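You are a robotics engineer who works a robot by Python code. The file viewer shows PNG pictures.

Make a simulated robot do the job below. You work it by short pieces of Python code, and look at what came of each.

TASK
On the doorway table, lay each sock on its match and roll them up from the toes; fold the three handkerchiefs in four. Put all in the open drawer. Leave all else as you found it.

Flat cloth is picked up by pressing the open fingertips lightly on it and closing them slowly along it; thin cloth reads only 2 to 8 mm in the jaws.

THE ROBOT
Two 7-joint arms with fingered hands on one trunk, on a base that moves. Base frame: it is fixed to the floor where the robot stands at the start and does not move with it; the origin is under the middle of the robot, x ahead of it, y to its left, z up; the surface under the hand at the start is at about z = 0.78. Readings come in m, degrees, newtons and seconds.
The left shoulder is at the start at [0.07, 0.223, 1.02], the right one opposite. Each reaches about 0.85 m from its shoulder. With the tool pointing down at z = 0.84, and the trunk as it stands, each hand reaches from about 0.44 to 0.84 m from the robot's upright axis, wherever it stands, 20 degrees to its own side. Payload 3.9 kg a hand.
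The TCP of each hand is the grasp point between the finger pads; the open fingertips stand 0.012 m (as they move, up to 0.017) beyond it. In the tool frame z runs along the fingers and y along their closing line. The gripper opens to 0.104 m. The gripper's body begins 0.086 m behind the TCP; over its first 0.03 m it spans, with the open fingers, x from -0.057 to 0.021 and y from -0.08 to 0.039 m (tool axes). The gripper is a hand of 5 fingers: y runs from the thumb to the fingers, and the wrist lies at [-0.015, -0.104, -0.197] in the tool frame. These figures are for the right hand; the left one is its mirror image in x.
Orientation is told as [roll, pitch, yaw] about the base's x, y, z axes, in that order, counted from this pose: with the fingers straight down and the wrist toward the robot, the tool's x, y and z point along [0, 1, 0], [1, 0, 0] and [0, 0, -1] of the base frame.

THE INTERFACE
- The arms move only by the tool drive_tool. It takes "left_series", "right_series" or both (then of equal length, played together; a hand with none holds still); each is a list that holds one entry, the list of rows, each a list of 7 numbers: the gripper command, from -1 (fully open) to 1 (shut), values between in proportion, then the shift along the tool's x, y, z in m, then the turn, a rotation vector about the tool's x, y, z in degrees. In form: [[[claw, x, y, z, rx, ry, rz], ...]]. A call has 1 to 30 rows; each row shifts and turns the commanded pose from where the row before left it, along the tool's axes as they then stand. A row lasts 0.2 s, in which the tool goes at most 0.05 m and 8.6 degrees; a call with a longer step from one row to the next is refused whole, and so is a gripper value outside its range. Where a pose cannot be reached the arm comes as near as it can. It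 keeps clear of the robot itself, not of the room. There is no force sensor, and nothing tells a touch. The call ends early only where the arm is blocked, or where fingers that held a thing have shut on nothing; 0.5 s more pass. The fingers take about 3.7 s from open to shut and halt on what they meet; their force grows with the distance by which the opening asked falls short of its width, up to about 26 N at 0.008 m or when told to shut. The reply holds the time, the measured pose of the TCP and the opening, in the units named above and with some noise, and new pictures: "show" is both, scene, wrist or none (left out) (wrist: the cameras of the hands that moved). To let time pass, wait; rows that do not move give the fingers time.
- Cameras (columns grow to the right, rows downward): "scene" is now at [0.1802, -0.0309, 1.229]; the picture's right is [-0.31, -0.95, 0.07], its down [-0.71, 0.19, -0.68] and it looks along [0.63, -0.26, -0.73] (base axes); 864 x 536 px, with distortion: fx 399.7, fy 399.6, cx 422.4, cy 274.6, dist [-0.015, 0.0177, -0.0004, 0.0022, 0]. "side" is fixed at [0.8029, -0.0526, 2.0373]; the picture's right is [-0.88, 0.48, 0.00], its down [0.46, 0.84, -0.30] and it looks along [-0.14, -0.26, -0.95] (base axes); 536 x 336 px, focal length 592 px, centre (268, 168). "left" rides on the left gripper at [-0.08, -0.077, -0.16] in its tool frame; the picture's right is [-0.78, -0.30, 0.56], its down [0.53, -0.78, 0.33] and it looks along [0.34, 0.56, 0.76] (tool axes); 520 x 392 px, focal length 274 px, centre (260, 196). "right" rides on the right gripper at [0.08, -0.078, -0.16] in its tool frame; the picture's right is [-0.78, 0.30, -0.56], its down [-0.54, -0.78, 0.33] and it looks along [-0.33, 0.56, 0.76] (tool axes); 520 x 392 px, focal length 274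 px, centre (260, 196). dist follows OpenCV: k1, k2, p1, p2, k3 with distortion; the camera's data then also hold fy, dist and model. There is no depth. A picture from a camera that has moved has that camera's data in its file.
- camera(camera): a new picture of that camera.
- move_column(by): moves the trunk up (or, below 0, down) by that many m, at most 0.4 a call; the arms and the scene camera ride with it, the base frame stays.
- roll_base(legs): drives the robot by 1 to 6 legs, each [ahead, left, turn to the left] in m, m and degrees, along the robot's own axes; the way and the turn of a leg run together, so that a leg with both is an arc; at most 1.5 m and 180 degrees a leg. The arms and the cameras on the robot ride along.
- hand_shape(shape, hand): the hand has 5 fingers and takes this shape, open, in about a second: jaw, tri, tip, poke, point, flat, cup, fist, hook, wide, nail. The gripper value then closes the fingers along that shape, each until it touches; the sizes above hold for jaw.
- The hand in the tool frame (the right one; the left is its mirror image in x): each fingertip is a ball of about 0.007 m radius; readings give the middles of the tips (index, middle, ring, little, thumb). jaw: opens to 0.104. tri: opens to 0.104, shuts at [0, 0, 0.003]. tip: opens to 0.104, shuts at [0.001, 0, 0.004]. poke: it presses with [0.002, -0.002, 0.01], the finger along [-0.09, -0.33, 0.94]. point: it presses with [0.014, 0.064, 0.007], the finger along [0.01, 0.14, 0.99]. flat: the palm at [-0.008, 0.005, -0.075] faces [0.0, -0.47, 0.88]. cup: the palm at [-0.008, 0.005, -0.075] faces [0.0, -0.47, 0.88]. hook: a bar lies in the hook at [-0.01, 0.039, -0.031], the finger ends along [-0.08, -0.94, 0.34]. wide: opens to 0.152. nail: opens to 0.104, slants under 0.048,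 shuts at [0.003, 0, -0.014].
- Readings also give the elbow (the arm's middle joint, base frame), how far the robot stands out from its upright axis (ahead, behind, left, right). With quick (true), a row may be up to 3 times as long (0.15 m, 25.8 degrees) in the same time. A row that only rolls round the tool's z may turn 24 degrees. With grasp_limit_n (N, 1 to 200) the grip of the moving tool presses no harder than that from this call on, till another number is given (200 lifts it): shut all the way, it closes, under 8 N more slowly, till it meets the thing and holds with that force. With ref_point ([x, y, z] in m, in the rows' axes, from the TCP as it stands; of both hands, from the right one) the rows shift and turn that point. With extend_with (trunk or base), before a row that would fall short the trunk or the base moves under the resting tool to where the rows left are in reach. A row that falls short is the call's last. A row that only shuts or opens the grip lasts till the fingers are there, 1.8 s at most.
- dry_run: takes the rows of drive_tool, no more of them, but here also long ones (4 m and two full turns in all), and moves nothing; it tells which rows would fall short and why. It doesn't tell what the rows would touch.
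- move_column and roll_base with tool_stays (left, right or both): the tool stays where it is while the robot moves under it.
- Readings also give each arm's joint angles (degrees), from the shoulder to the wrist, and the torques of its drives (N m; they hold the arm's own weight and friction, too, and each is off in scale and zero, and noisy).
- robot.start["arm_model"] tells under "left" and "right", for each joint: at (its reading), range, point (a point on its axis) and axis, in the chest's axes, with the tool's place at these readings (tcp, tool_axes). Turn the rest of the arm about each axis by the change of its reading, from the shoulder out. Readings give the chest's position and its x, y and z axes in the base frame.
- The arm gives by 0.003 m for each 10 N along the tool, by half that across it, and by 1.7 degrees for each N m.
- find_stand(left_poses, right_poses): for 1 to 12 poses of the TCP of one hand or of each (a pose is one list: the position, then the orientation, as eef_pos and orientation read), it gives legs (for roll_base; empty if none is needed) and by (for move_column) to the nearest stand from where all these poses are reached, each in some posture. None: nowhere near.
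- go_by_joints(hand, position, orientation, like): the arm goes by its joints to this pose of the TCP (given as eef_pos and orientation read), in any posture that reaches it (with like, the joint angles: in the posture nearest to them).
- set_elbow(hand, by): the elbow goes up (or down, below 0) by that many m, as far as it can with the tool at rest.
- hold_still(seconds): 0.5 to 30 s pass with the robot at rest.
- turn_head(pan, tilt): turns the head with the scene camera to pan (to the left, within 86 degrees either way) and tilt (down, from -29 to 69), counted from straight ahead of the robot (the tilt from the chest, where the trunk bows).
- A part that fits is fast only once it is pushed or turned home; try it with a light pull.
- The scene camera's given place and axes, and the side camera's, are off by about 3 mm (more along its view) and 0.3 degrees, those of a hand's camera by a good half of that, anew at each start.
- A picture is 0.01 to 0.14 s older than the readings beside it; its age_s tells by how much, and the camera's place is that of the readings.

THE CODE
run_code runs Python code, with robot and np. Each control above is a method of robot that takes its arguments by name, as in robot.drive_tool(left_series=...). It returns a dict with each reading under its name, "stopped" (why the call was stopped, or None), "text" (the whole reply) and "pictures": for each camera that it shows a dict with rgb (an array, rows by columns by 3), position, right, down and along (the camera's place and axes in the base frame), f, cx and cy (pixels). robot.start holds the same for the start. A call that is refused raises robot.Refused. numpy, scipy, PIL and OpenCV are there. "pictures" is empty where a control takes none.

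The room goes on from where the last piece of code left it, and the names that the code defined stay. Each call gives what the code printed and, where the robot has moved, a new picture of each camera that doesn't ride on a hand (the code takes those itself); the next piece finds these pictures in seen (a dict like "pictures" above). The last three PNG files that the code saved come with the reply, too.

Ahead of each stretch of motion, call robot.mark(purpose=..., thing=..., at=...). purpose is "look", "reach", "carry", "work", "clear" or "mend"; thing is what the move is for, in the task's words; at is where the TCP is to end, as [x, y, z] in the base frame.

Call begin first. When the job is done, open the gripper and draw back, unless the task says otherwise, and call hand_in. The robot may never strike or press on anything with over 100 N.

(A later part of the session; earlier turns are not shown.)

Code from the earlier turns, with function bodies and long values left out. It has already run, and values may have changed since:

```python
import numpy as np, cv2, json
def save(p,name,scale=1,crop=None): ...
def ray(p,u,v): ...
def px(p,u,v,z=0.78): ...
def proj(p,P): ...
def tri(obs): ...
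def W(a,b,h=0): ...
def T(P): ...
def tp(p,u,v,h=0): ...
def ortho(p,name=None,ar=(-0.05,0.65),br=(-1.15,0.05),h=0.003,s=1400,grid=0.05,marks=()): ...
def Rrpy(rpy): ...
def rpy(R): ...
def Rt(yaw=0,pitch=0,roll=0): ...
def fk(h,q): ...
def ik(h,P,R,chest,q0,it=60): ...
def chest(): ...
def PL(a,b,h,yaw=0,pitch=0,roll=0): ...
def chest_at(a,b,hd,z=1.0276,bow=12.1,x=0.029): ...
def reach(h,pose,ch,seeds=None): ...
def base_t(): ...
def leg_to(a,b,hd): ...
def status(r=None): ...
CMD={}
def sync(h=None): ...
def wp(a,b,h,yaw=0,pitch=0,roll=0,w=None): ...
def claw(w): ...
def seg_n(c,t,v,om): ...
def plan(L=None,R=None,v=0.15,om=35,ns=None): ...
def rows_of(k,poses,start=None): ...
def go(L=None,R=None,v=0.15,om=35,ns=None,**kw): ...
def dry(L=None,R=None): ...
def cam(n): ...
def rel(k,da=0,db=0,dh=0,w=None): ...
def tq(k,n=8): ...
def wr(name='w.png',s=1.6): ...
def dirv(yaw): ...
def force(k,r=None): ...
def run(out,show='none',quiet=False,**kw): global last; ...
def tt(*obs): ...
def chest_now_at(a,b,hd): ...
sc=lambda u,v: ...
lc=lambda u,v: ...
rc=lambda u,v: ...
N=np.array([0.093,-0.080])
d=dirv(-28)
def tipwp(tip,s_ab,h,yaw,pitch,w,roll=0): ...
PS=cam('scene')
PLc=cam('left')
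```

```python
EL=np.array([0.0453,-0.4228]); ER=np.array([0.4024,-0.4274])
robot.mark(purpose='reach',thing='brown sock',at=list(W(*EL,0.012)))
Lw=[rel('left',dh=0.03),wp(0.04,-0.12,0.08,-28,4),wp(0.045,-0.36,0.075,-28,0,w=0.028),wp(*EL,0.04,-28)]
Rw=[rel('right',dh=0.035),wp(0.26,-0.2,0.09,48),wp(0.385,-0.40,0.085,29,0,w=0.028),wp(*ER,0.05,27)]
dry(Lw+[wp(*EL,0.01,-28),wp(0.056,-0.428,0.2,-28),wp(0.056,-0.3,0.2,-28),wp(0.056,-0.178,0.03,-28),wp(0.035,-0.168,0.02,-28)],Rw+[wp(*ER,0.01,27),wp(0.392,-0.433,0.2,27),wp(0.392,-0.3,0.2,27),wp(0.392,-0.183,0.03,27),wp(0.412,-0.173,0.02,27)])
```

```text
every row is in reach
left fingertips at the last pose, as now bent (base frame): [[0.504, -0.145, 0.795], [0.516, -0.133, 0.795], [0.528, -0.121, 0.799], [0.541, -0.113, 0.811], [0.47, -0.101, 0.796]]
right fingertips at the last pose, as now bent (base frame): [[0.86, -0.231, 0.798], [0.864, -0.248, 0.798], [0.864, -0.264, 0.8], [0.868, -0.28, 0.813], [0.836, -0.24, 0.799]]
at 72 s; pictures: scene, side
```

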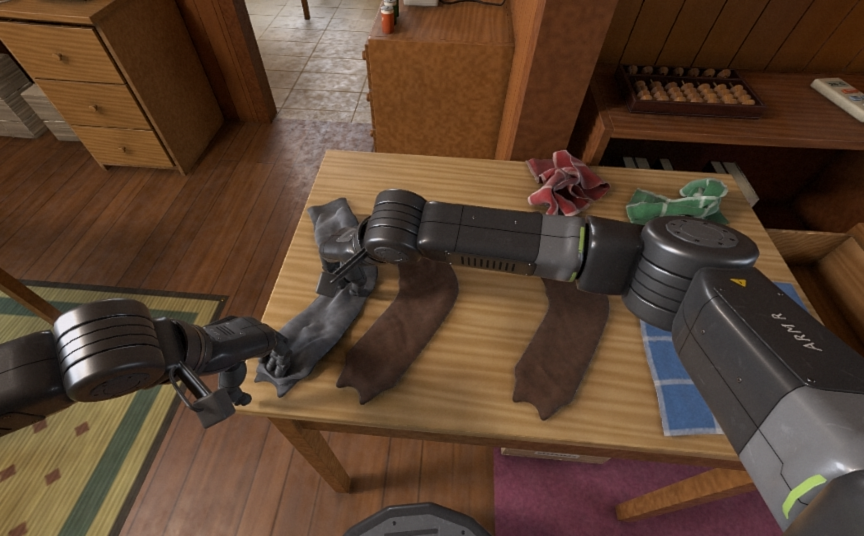

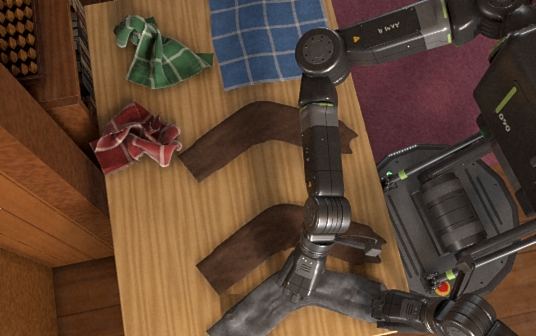

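```python
go(L=Lw,R=Rw,v=[0.08,0.2,0.2,0.12])
PS=cam('scene'); PLc=cam('left'); PRc=cam('right')
a=ortho(PLc,None,ar=(-0.02,0.16),br=(-0.52,-0.34),s=4000,h=0.008,grid=0.02,marks=[EL,EL+0.021*dirv(-28),EL-0.021*dirv(-28)])
b=ortho(PRc,None,ar=(0.31,0.49),br=(-0.52,-0.34),s=4000,h=0.01,grid=0.02,marks=[ER,ER+0.021*dirv(27),ER-0.021*dirv(27)])
save(np.hstack([a[:720,:720],b[:720,:720]]),'a.png')
ortho(PS,'b.png',ar=(-0.03,0.5),br=(-0.36,0.03),s=2000,h=0.015)
```

```text
t 76.8 left abh [ 0.0451 -0.4228  0.0388] err mm [-0.2  0.  -1.2] deg 0.1 w 0.0304 tq [11.93, -4.48, 7.22, 4.41, -0.81, 0.38, -0.04]
t 76.8 right abh [ 0.4027 -0.4278  0.0505] err mm [ 0.3 -0.4  0.5] deg 0.3 w 0.0276 tq [15.87, 1.35, 7.47, 1.13, -0.17, 0.73, 0.1]
at 77 s; pictures: scene, side, a.png, b.png
```

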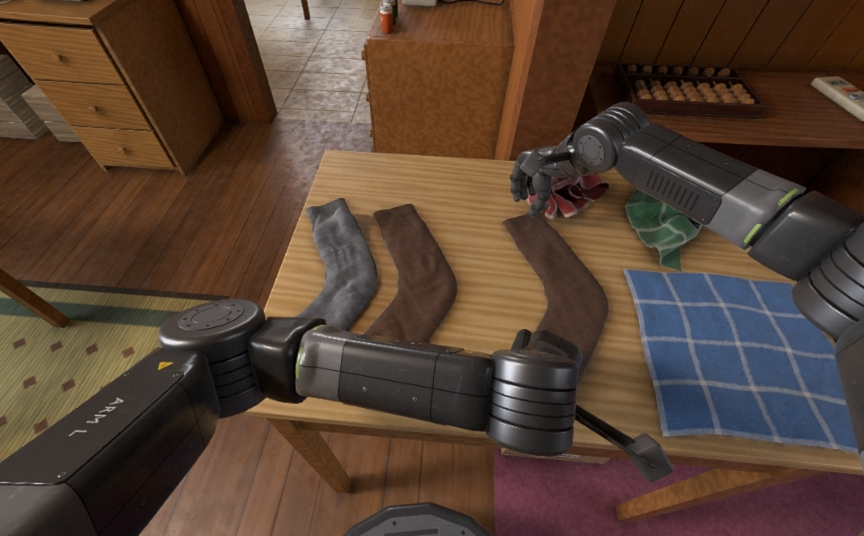

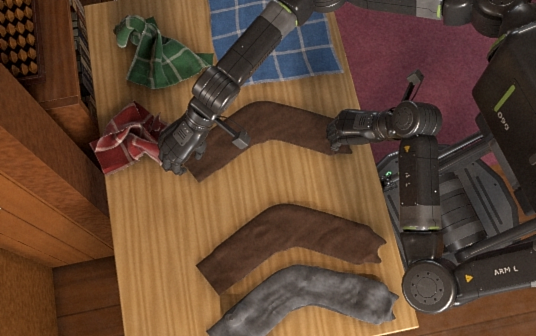

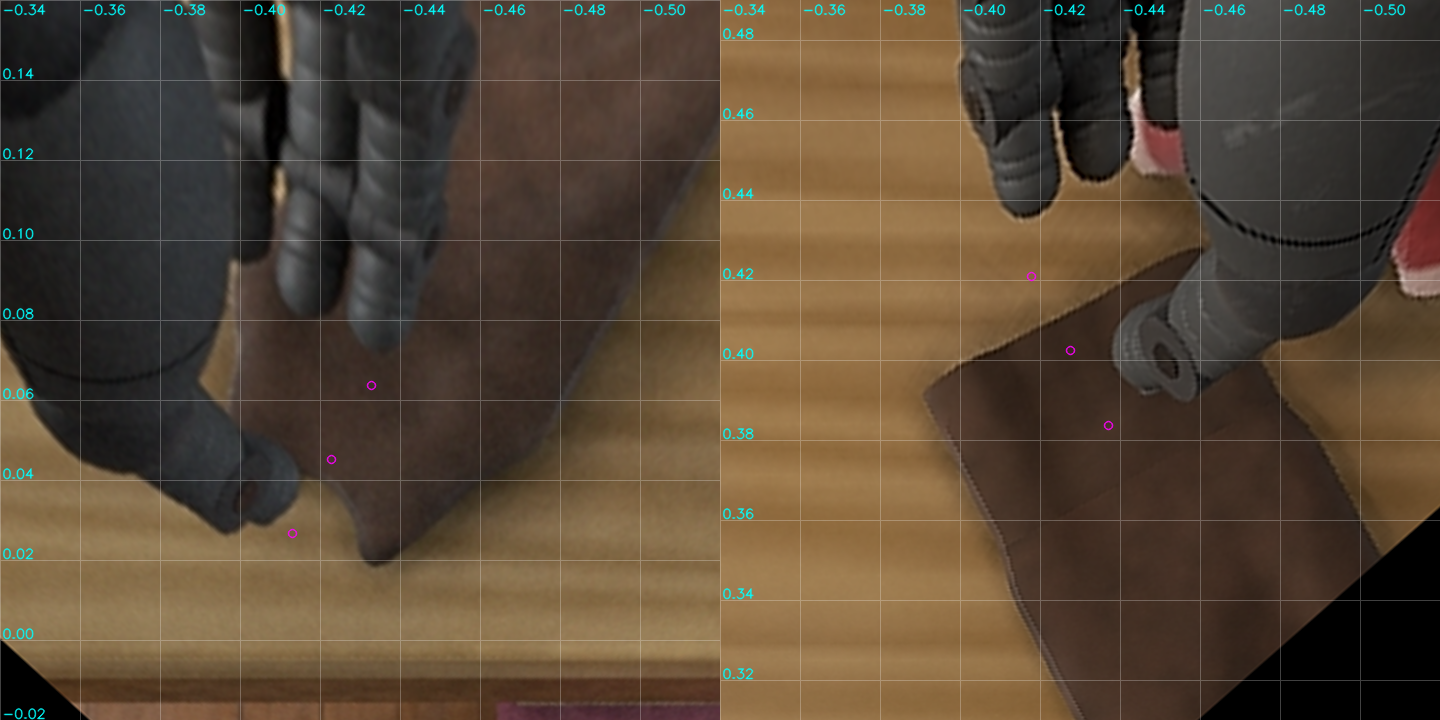

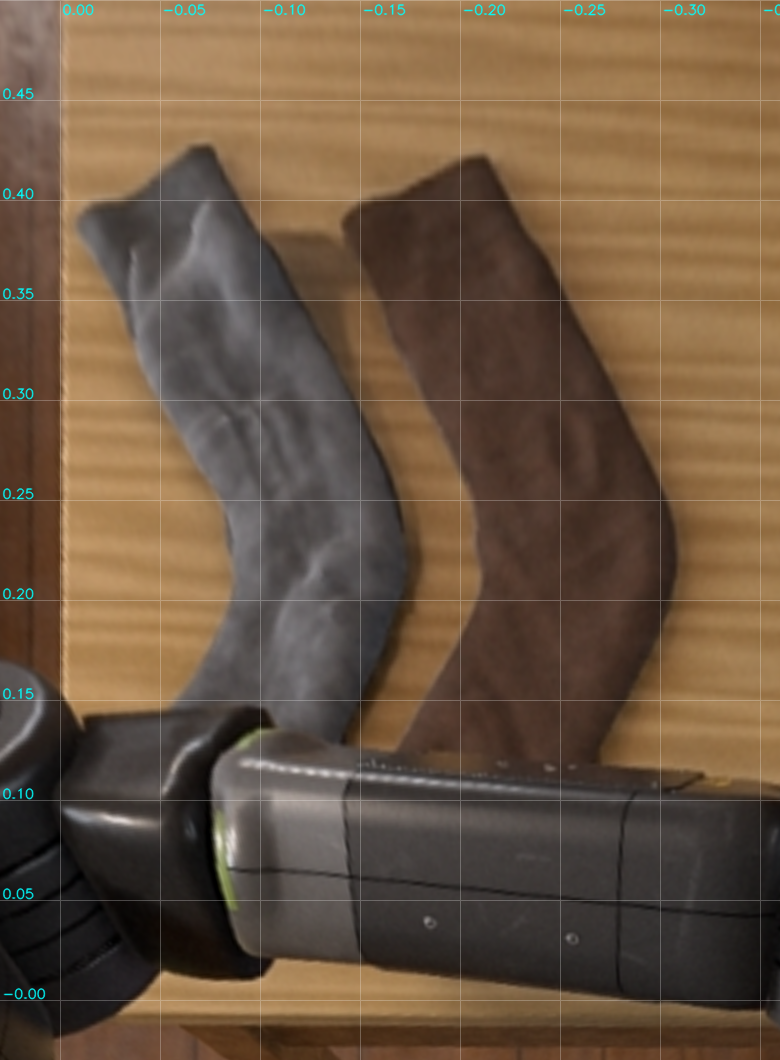

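```python
EL=EL+0.002*dirv(-28); ER=ER-0.001*dirv(27)
go(L=[wp(*EL,0.02,-28),wp(*EL,0.0095,-28)],R=[wp(*ER,0.02,27),wp(*ER,0.0095,27)],v=[0.08,0.03])
def wz(name,s=3.5):
    save(np.hstack([cam('left')['rgb'][130:370,180:380],cam('right')['rgb'][130:370,140:340]]),name,s)
wz('a.png')
el=EL+0.013*dirv(-28); er=ER-0.012*dirv(27)
go(L=[wp(*el,0.01,-28,w=0.0),None],R=[wp(*er,0.01,27,w=0.0),None],ns=[8,2],grasp_limit_n=15)
wz('b.png')
```

```text
t 78.0 left abh [ 0.0481 -0.4242  0.0123] err mm [ 1.  -0.4  2.8] deg 0.6 w 0.0304 tq [9.1, -2.93, 4.24, 3.18, 0.35, 0.18, -0.06]
t 78.0 right abh [ 0.4025 -0.4278  0.0129] err mm [1.  0.1 3.4] deg 0.3 w 0.0284 tq [13.35, 1.23, 5.44, 0.87, 0.08, 0.35, 0.03]
t 80.6 left abh [ 0.059  -0.4295  0.0121] err mm [0.5 0.3 2.1] deg 0.2 w 0.0044 tq [10.38, -4.24, 5.18, 3.37, -0.17, 0.31, -0.03]
t 80.6 right abh [ 0.3911 -0.4333  0.0119] err mm [0.3 0.1 1.9] deg 0.3 w 0.0052 tq [13.48, 2.5, 6.37, 1.01, 0.04, 0.41, -0.03]
at 81 s; pictures: scene, side, a.png, b.png
```

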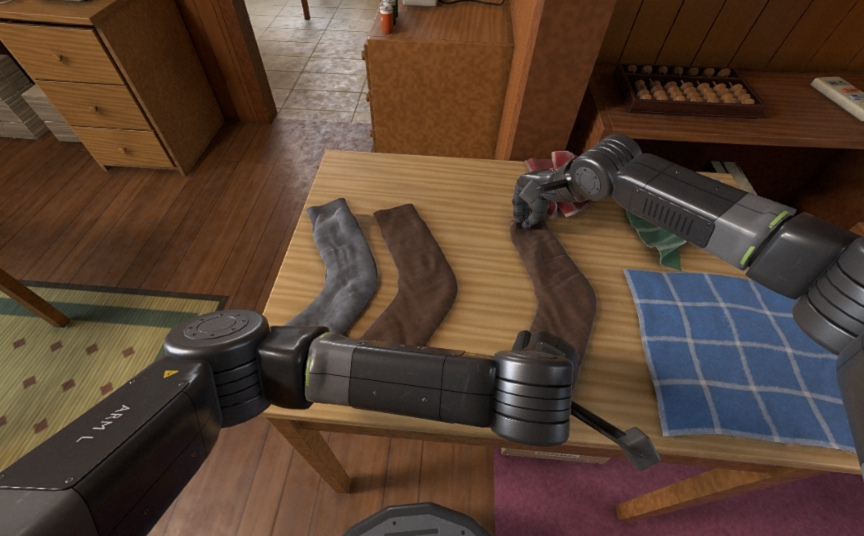

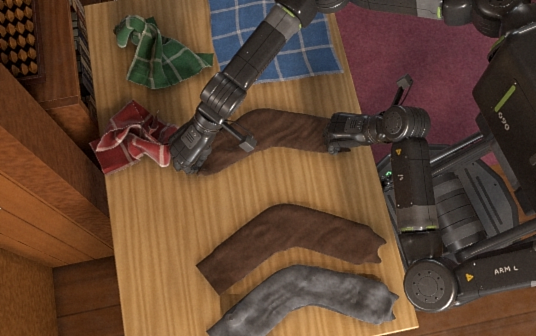

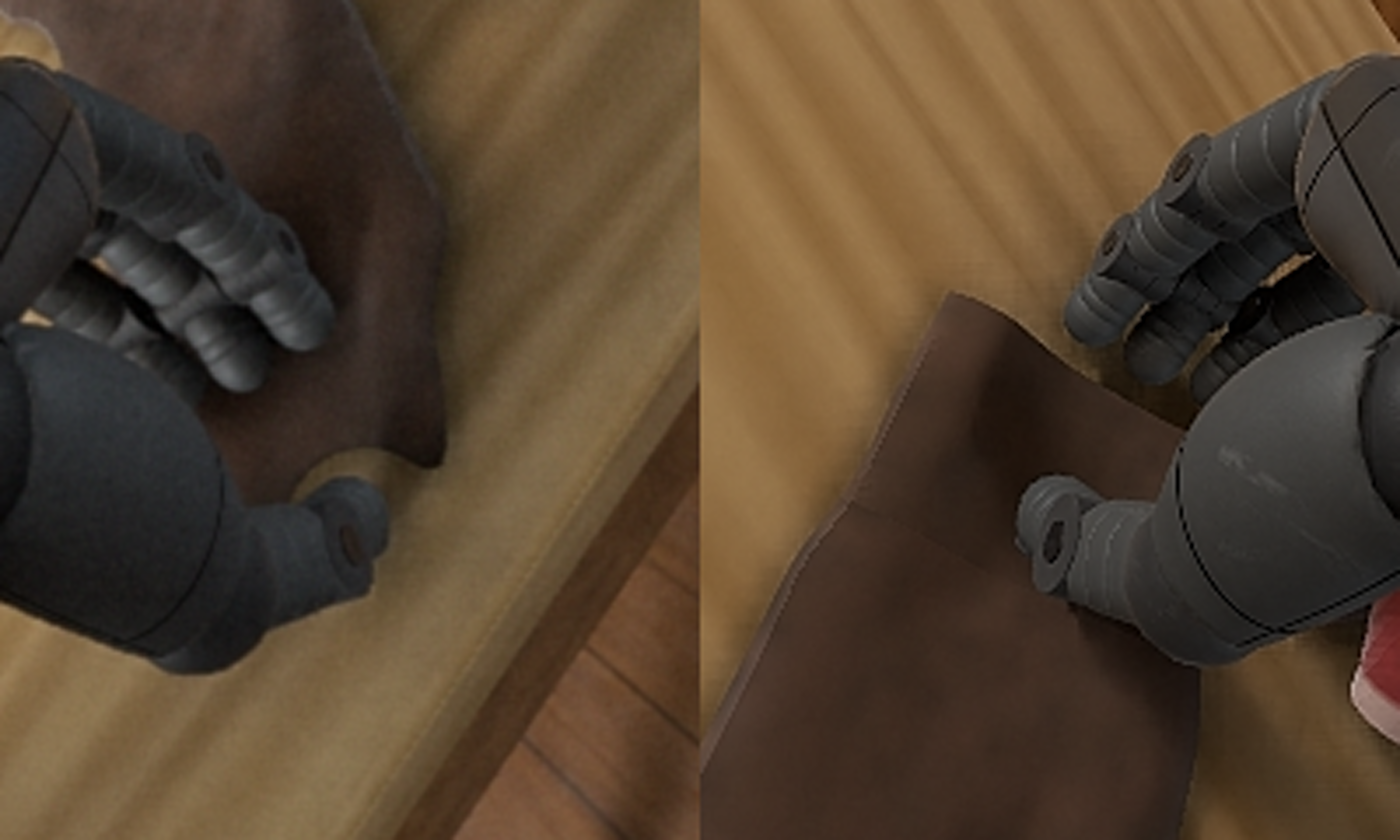

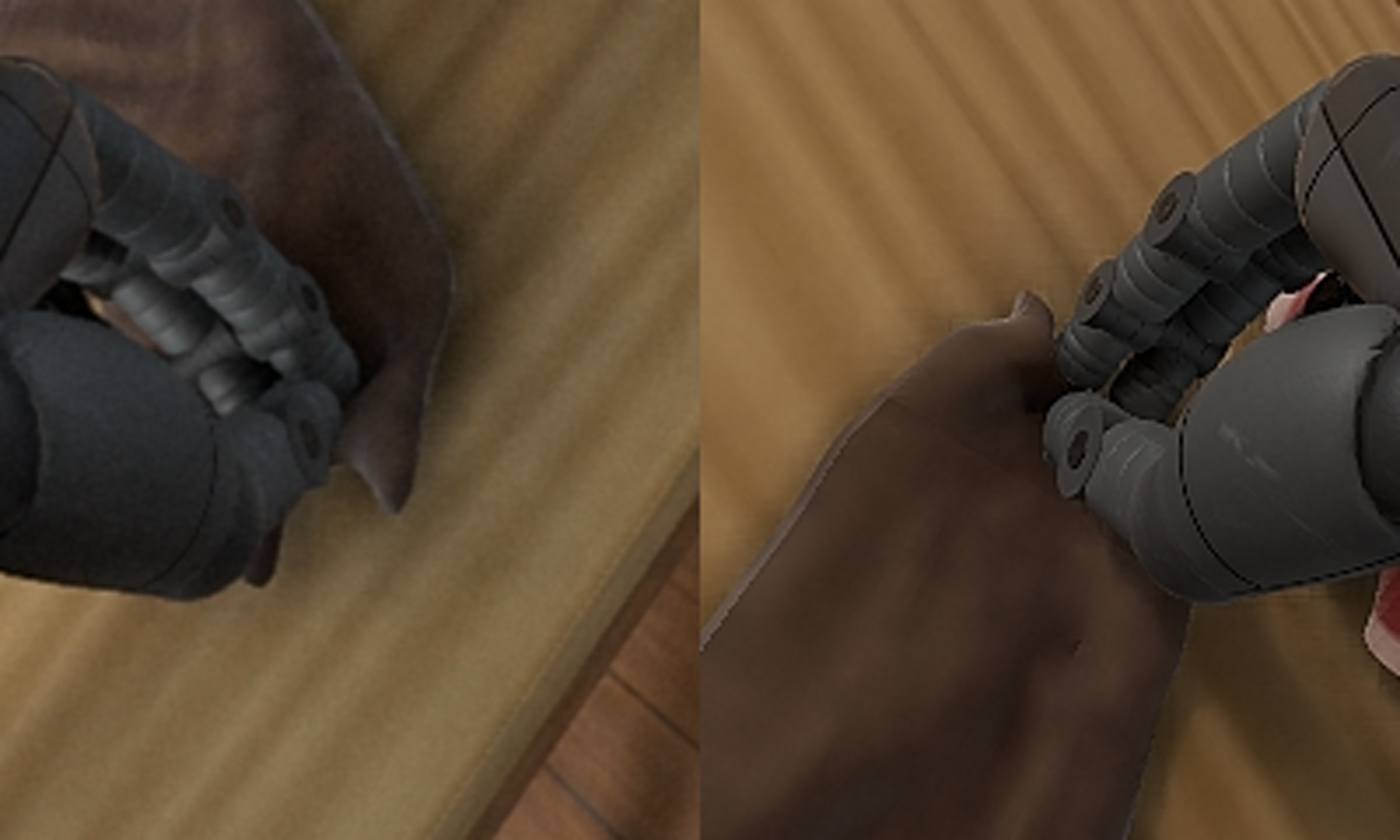

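```python
fl=np.array([0.062,-0.181]); fr=np.array([0.388,-0.185])
robot.mark(purpose='carry',thing='brown sock',at=list(W(*fl,0.03)))
go(L=[wp(*el,0.025,-28),wp(0.061,-0.42,0.09,-28),wp(0.062,-0.38,0.16,-28),wp(0.062,-0.30,0.165,-28)],R=[wp(*er,0.025,27),wp(0.389,-0.423,0.09,27),wp(0.388,-0.383,0.16,27),wp(0.388,-0.304,0.165,27)],v=[0.04,0.1,0.12,0.12])
wr('a.png')
PS=cam('scene'); PD=cam('side')
save(PS,'b.png',4,crop=(280,120,600,420)); save(PD,'c.png',4,crop=(150,130,430,336))
```

```text
STOPPED stopped in row 6 (left hand): the held thing left the tool; the commanded pose is now the measured one ['stopped in row 6 (left hand): the held thing left the tool; the commanded pose is now the measured one'] chunk from 0
t 82.2 stopped stopped in row 6 (left hand): the held thing left the tool; the commanded pose is now the measured one
left abh [ 0.0605 -0.4213  0.0808] rpy [  0.    0.  -28.1] w 0.0 q [69.8, -5.3, -86.6, 109.8, 33.0, -91.0, 69.4] tq [12.38, -4.02, 7.46, 3.39, -0.72, 0.35, -0.06]
right abh [ 0.3896 -0.425   0.0831] rpy [ 0.1 -0.2 27.3] w 0.0028 q [79.3, 44.5, -78.1, 78.5, 67.7, -53.4, 19.4] tq [15.77, 1.79, 7.7, 1.26, -0.09, 0.63, 0.13]
Traceback (most recent call last):
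  File "code38", line 4, in <module>
    go(L=[wp(*el,0.025,-28),wp(0.061,-0.42,0.09,-28),wp(0.062,-0.38,0.16,-28),wp(0.062,-0.30,0.165,-28)],R=[wp(*er,0.025,27),wp(0.389,-0.423,0.09,27),wp(0.388,-0.383,0.16,27),wp(0.388,-0.304,0.165,27)],v=[0.04,0.1,0.12,0.12])
    ~~^^^^^^^^^^^^^^^^^^^^^^^^^^^^^^^^^^^^^^^^^^^^^^^^^^^^^^^^^^^^^^^^^^^^^^^^^^^^^^^^^^^^^^^^^^^^^^^^^^^^^^^^^^^^^^^^^^^^^^^^^^^^^^^^^^^^^^^^^^^^^^^^^^^^^^^^^^^^^^^^^^^^^^^^^^^^^^^^^^^^^^^^^^^^^^^^^^^^^^^^^^^^^^^^^^^^^^^^^^^
  File "code8", line 57, in go
    def go(L=None,R=None,v=0.15,om=35,ns=None,**kw): return run(plan(L,R,v,om,ns),**kw)
                                                            ~~~^^^^^^^^^^^^^^^^^^^^^^^^
  File "code21", line 13, in run
    status(); raise RuntimeError('stopped')
              ^^^^^^^^^^^^^^^^^^^^^^^^^^^^^
RuntimeError: stopped
at 82 s; pictures: scene, side
```

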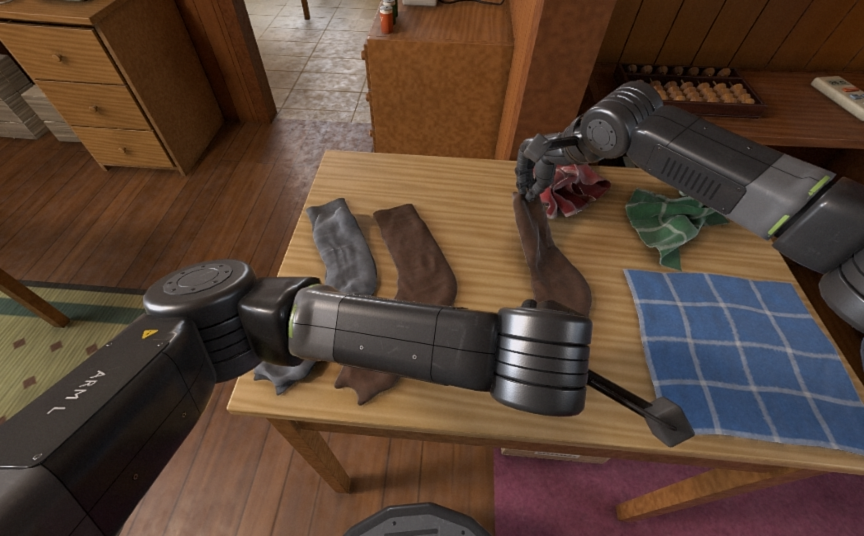

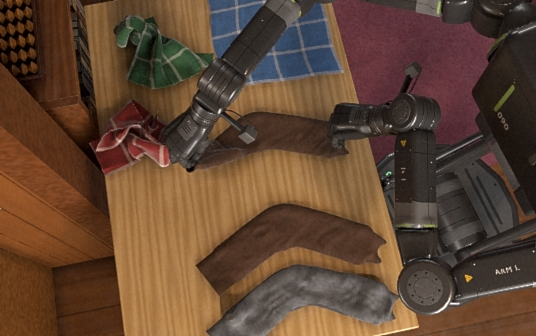

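```python
PLc=cam('left'); wr('a.png')
ortho(PLc,'b.png',ar=(-0.02,0.2),br=(-0.54,-0.32),s=4000,h=0.008,grid=0.02)
```

```text
at 84 s; pictures: a.png, b.png
```

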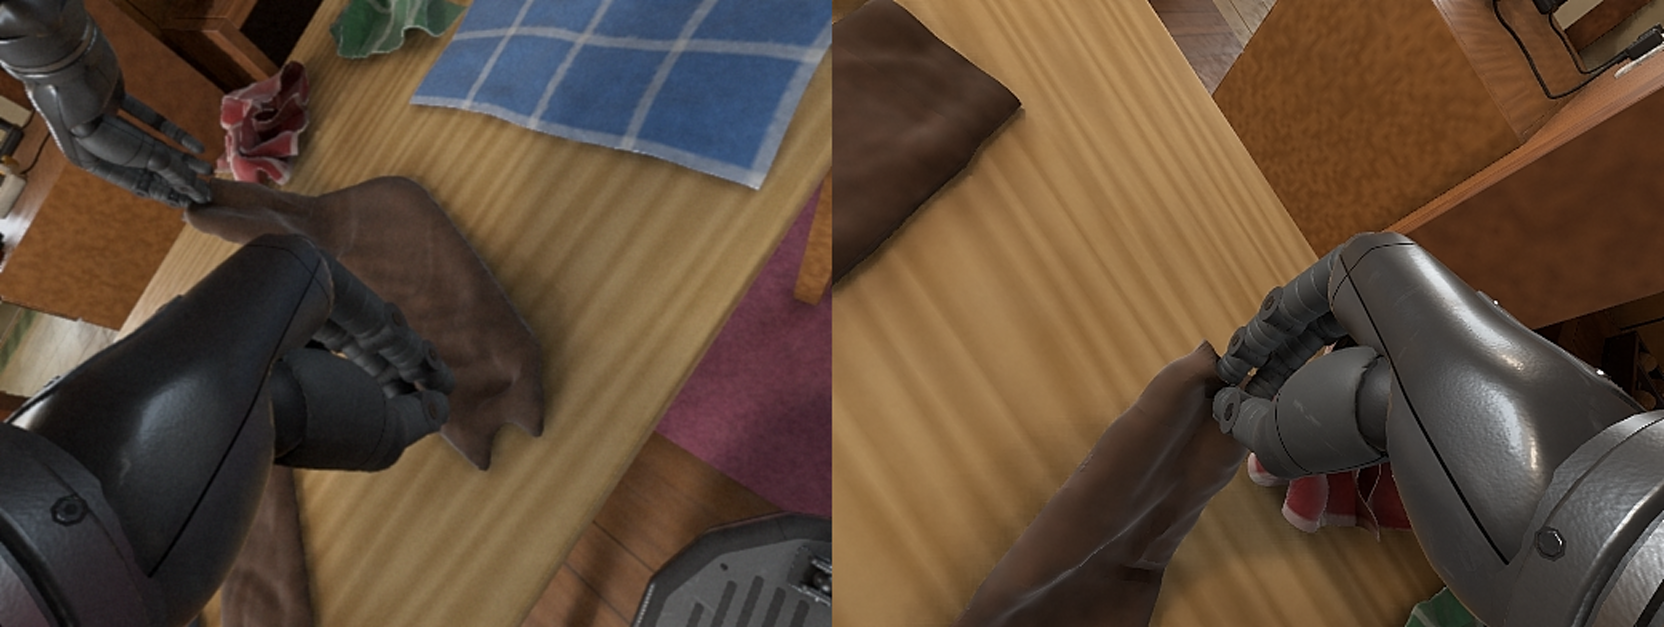

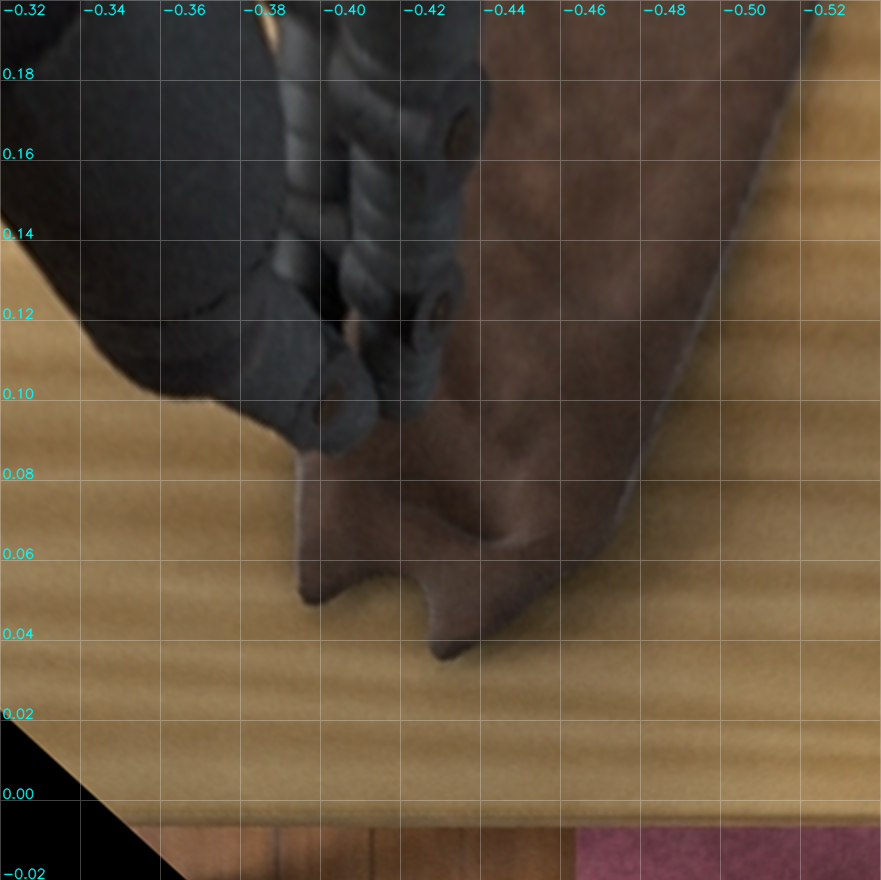

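```python
Nn=np.array([0.056,-0.421]); dd=dirv(-24)
EL=Nn+0.017*dd
robot.mark(purpose='mend',thing='brown sock',at=list(W(*EL,0.012)))
CMD['left'][2]=0.0; CMD['right'][2]=0.0
go(L=[wp(*EL,0.03,-24,w=0.045),wp(*EL,0.0095,-24)],R=[wp(0.387,-0.427,0.05,27),wp(0.386,-0.428,0.04,27)],v=[0.06,0.04],ns=[8,0])
el=EL+0.021*dd
go(L=[wp(*(EL+0.015*dd),0.0095,-24,w=0.022),wp(*el,0.01,-24,w=0.0),None],ns=[6,5,2],grasp_limit_n=12)
wz('b.png')
```

```text
t 86.9 left abh [ 0.0718 -0.4286  0.0128] err mm [ 0.3 -0.7  3.3] deg 0.4 w 0.0436 tq [10.25, -2.86, 5.17, 3.36, -0.16, 0.22, -0.02]
t 86.9 right abh [ 0.3859 -0.4277  0.0404] err mm [-0.1  0.3  0.4] deg 0.3 w 0.0028 tq [14.98, 1.51, 7.59, 1.05, -0.23, 0.7, 0.13]
t 90.1 left abh [ 0.091  -0.4369  0.0122] err mm [ 0.3 -0.4  2.2] deg 0.3 w 0.0104 tq [11.89, -3.42, 6.12, 3.17, -0.5, 0.07, -0.08]
at 90 s; pictures: scene, side, b.png
```

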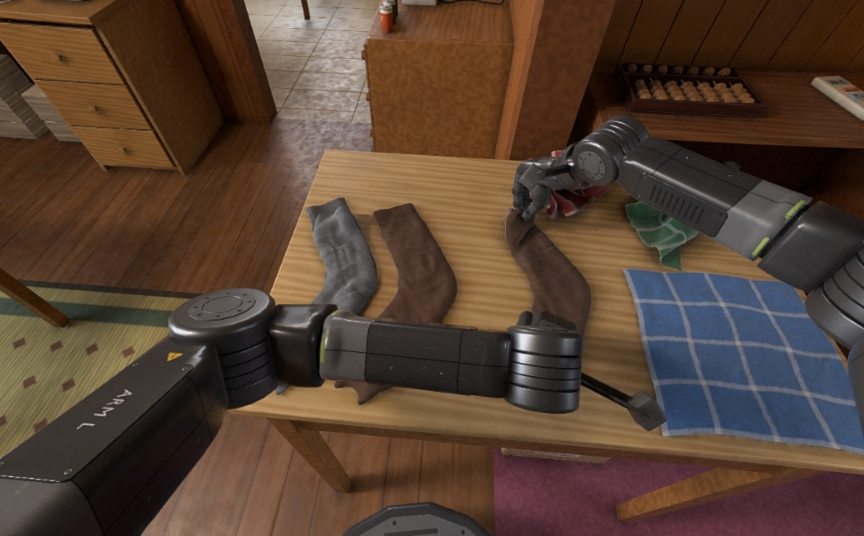

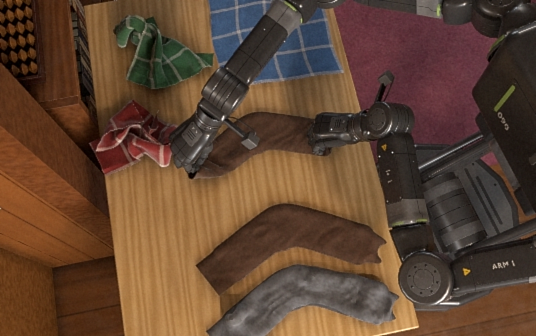

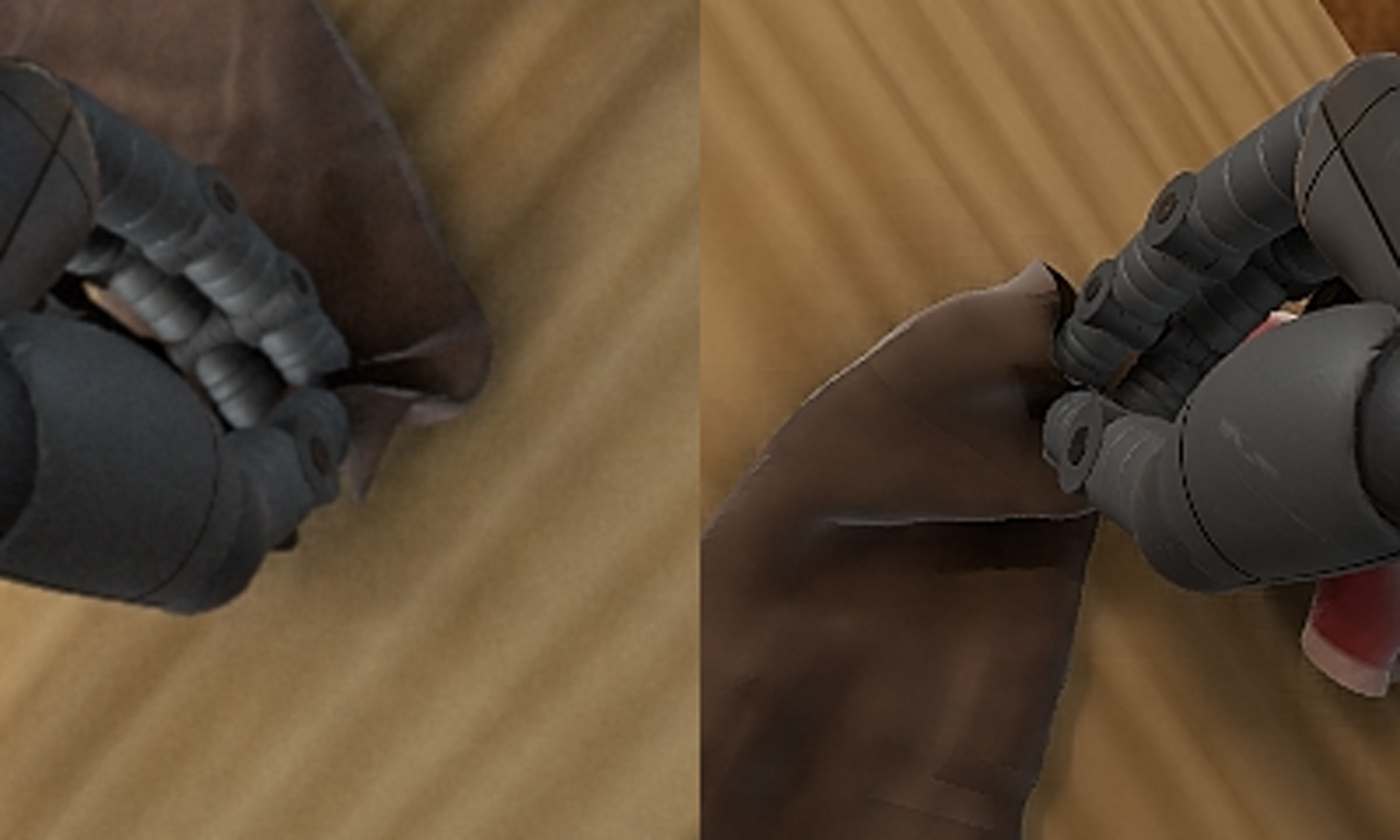

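```python
fl=np.array([0.074,-0.188]); fr=np.array([0.389,-0.185])
robot.mark(purpose='carry',thing='brown sock',at=list(W(*fl,0.03)))
go(L=[wp(*el,0.035,-25),wp(0.083,-0.425,0.09,-27),wp(0.078,-0.385,0.15,-28),wp(0.076,-0.32,0.16,-28)],R=[wp(0.386,-0.428,0.045,27),wp(0.386,-0.42,0.09,27),wp(0.387,-0.382,0.15,27),wp(0.387,-0.317,0.16,27)],v=[0.04,0.08,0.1,0.1])
wr('a.png')
PS=cam('scene'); PD=cam('side')
save(PS,'b.png',4,crop=(280,120,600,420)); save(PD,'c.png',4,crop=(150,130,430,336))
```

```text
t 93.8 left abh [ 0.0757 -0.3198  0.1608] err mm [-0.3  0.2  0.8] deg 0.2 w 0.0024 tq [14.3, -0.2, 7.82, 2.1, -0.75, 0.26, -0.04]
t 93.8 right abh [ 0.387  -0.3161  0.1598] err mm [-0.   0.9 -0.2] deg 0.3 w 0.0028 tq [17.05, 0.71, 7.87, 0.95, -0.36, 0.69, 0.04]
at 94 s; pictures: scene, side, a.png, b.png, c.png
```

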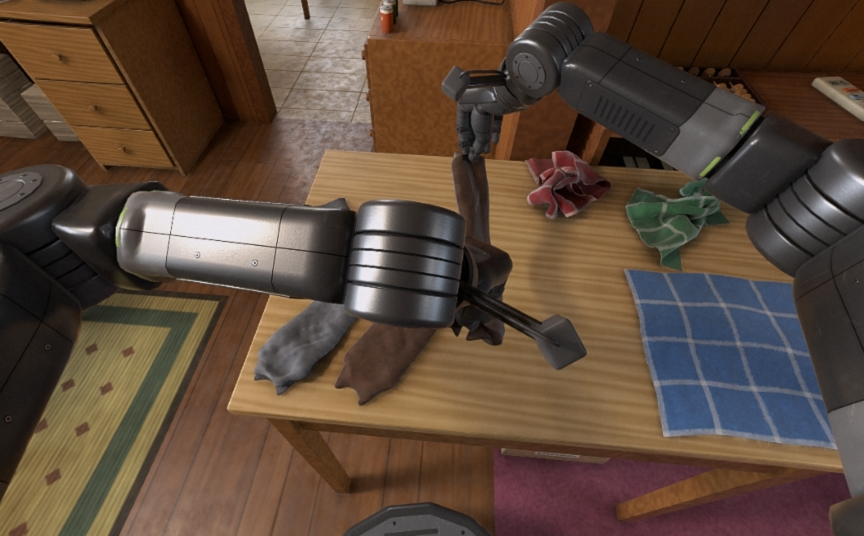

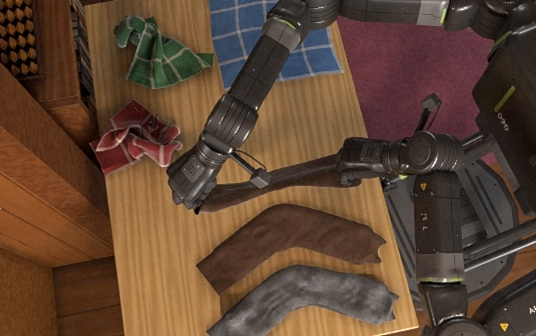

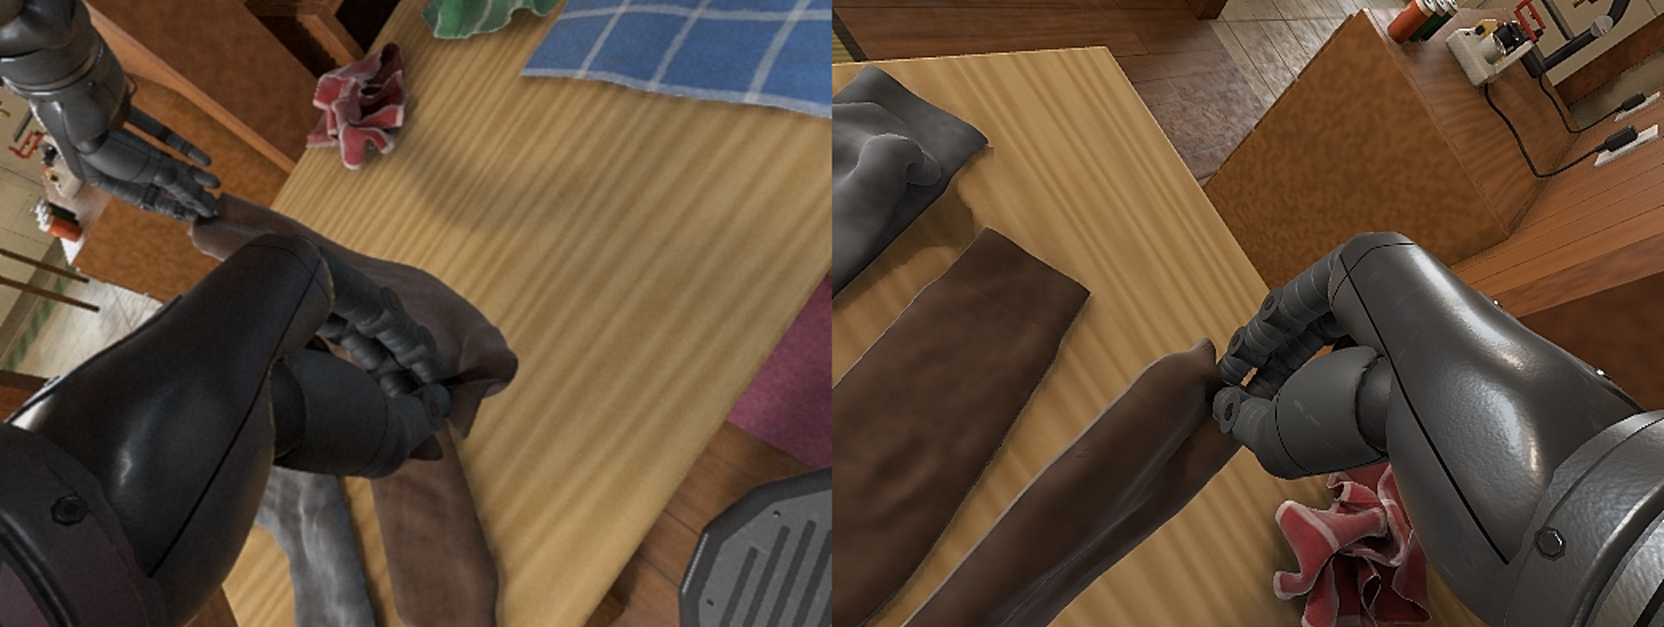

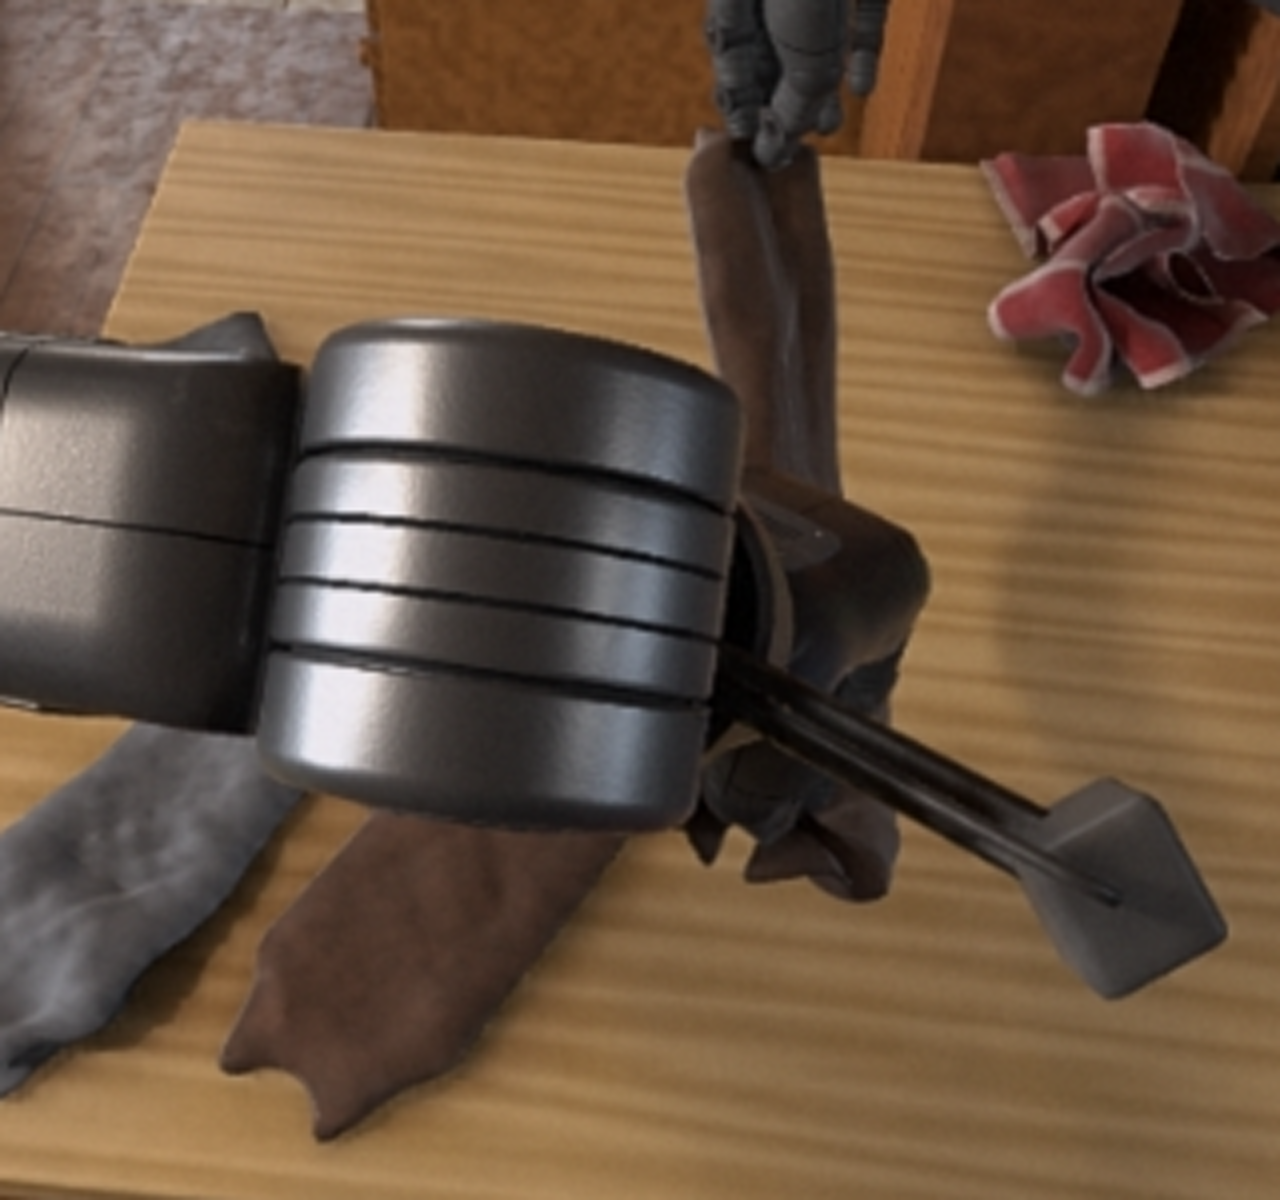

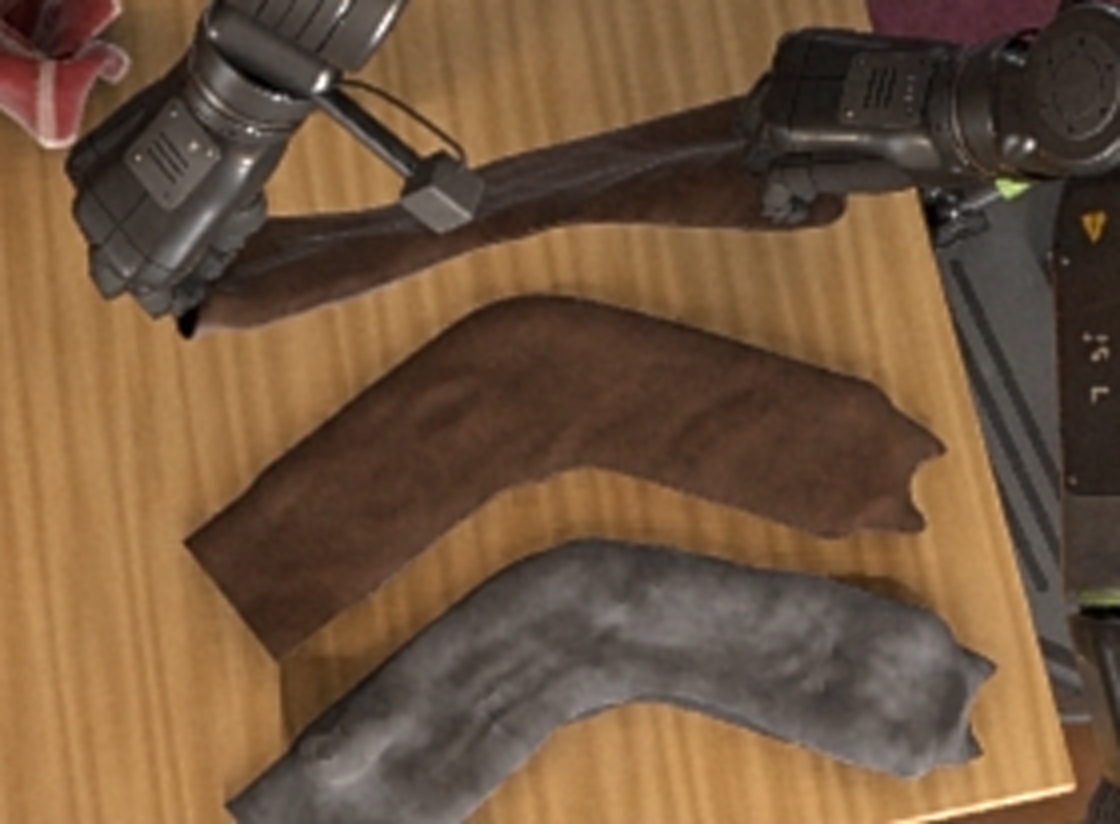

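```python
print(tp(PD,150+560/4,130+225/4,0.04))
arc=[(-0.102,0.148),(-0.096,0.133),(-0.072,0.116),(-0.038,0.09),(-0.012,0.06),(0.0,0.034)]
go(L=[wp(fl[0],fl[1]+dd_,h,-28) for dd_,h in arc],R=[wp(fr[0],fr[1]+dd_,h,27) for dd_,h in arc],v=0.08)
wr('a.png')
PS=cam('scene'); PD=cam('side')
save(PS,'b.png',4,crop=(260,140,580,440)); save(PD,'c.png',4,crop=(150,130,430,336))
```

```text
[ 0.1995 -0.3352  0.04  ]
t 98.4 left abh [ 0.0736 -0.1879  0.0348] err mm [-0.4  0.1  0.8] deg 0.2 w 0.0024 tq [12.84, 0.43, 7.41, 3.53, -0.69, 0.37, 0.03]
t 98.4 right abh [ 0.3886 -0.1847  0.0343] err mm [-0.4  0.3  0.3] deg 0.2 w 0.0028 tq [18.77, -0.78, 6.01, 1.33, -0.31, 0.61, 0.08]
at 98 s; pictures: scene, side, a.png, b.png, c.png
```

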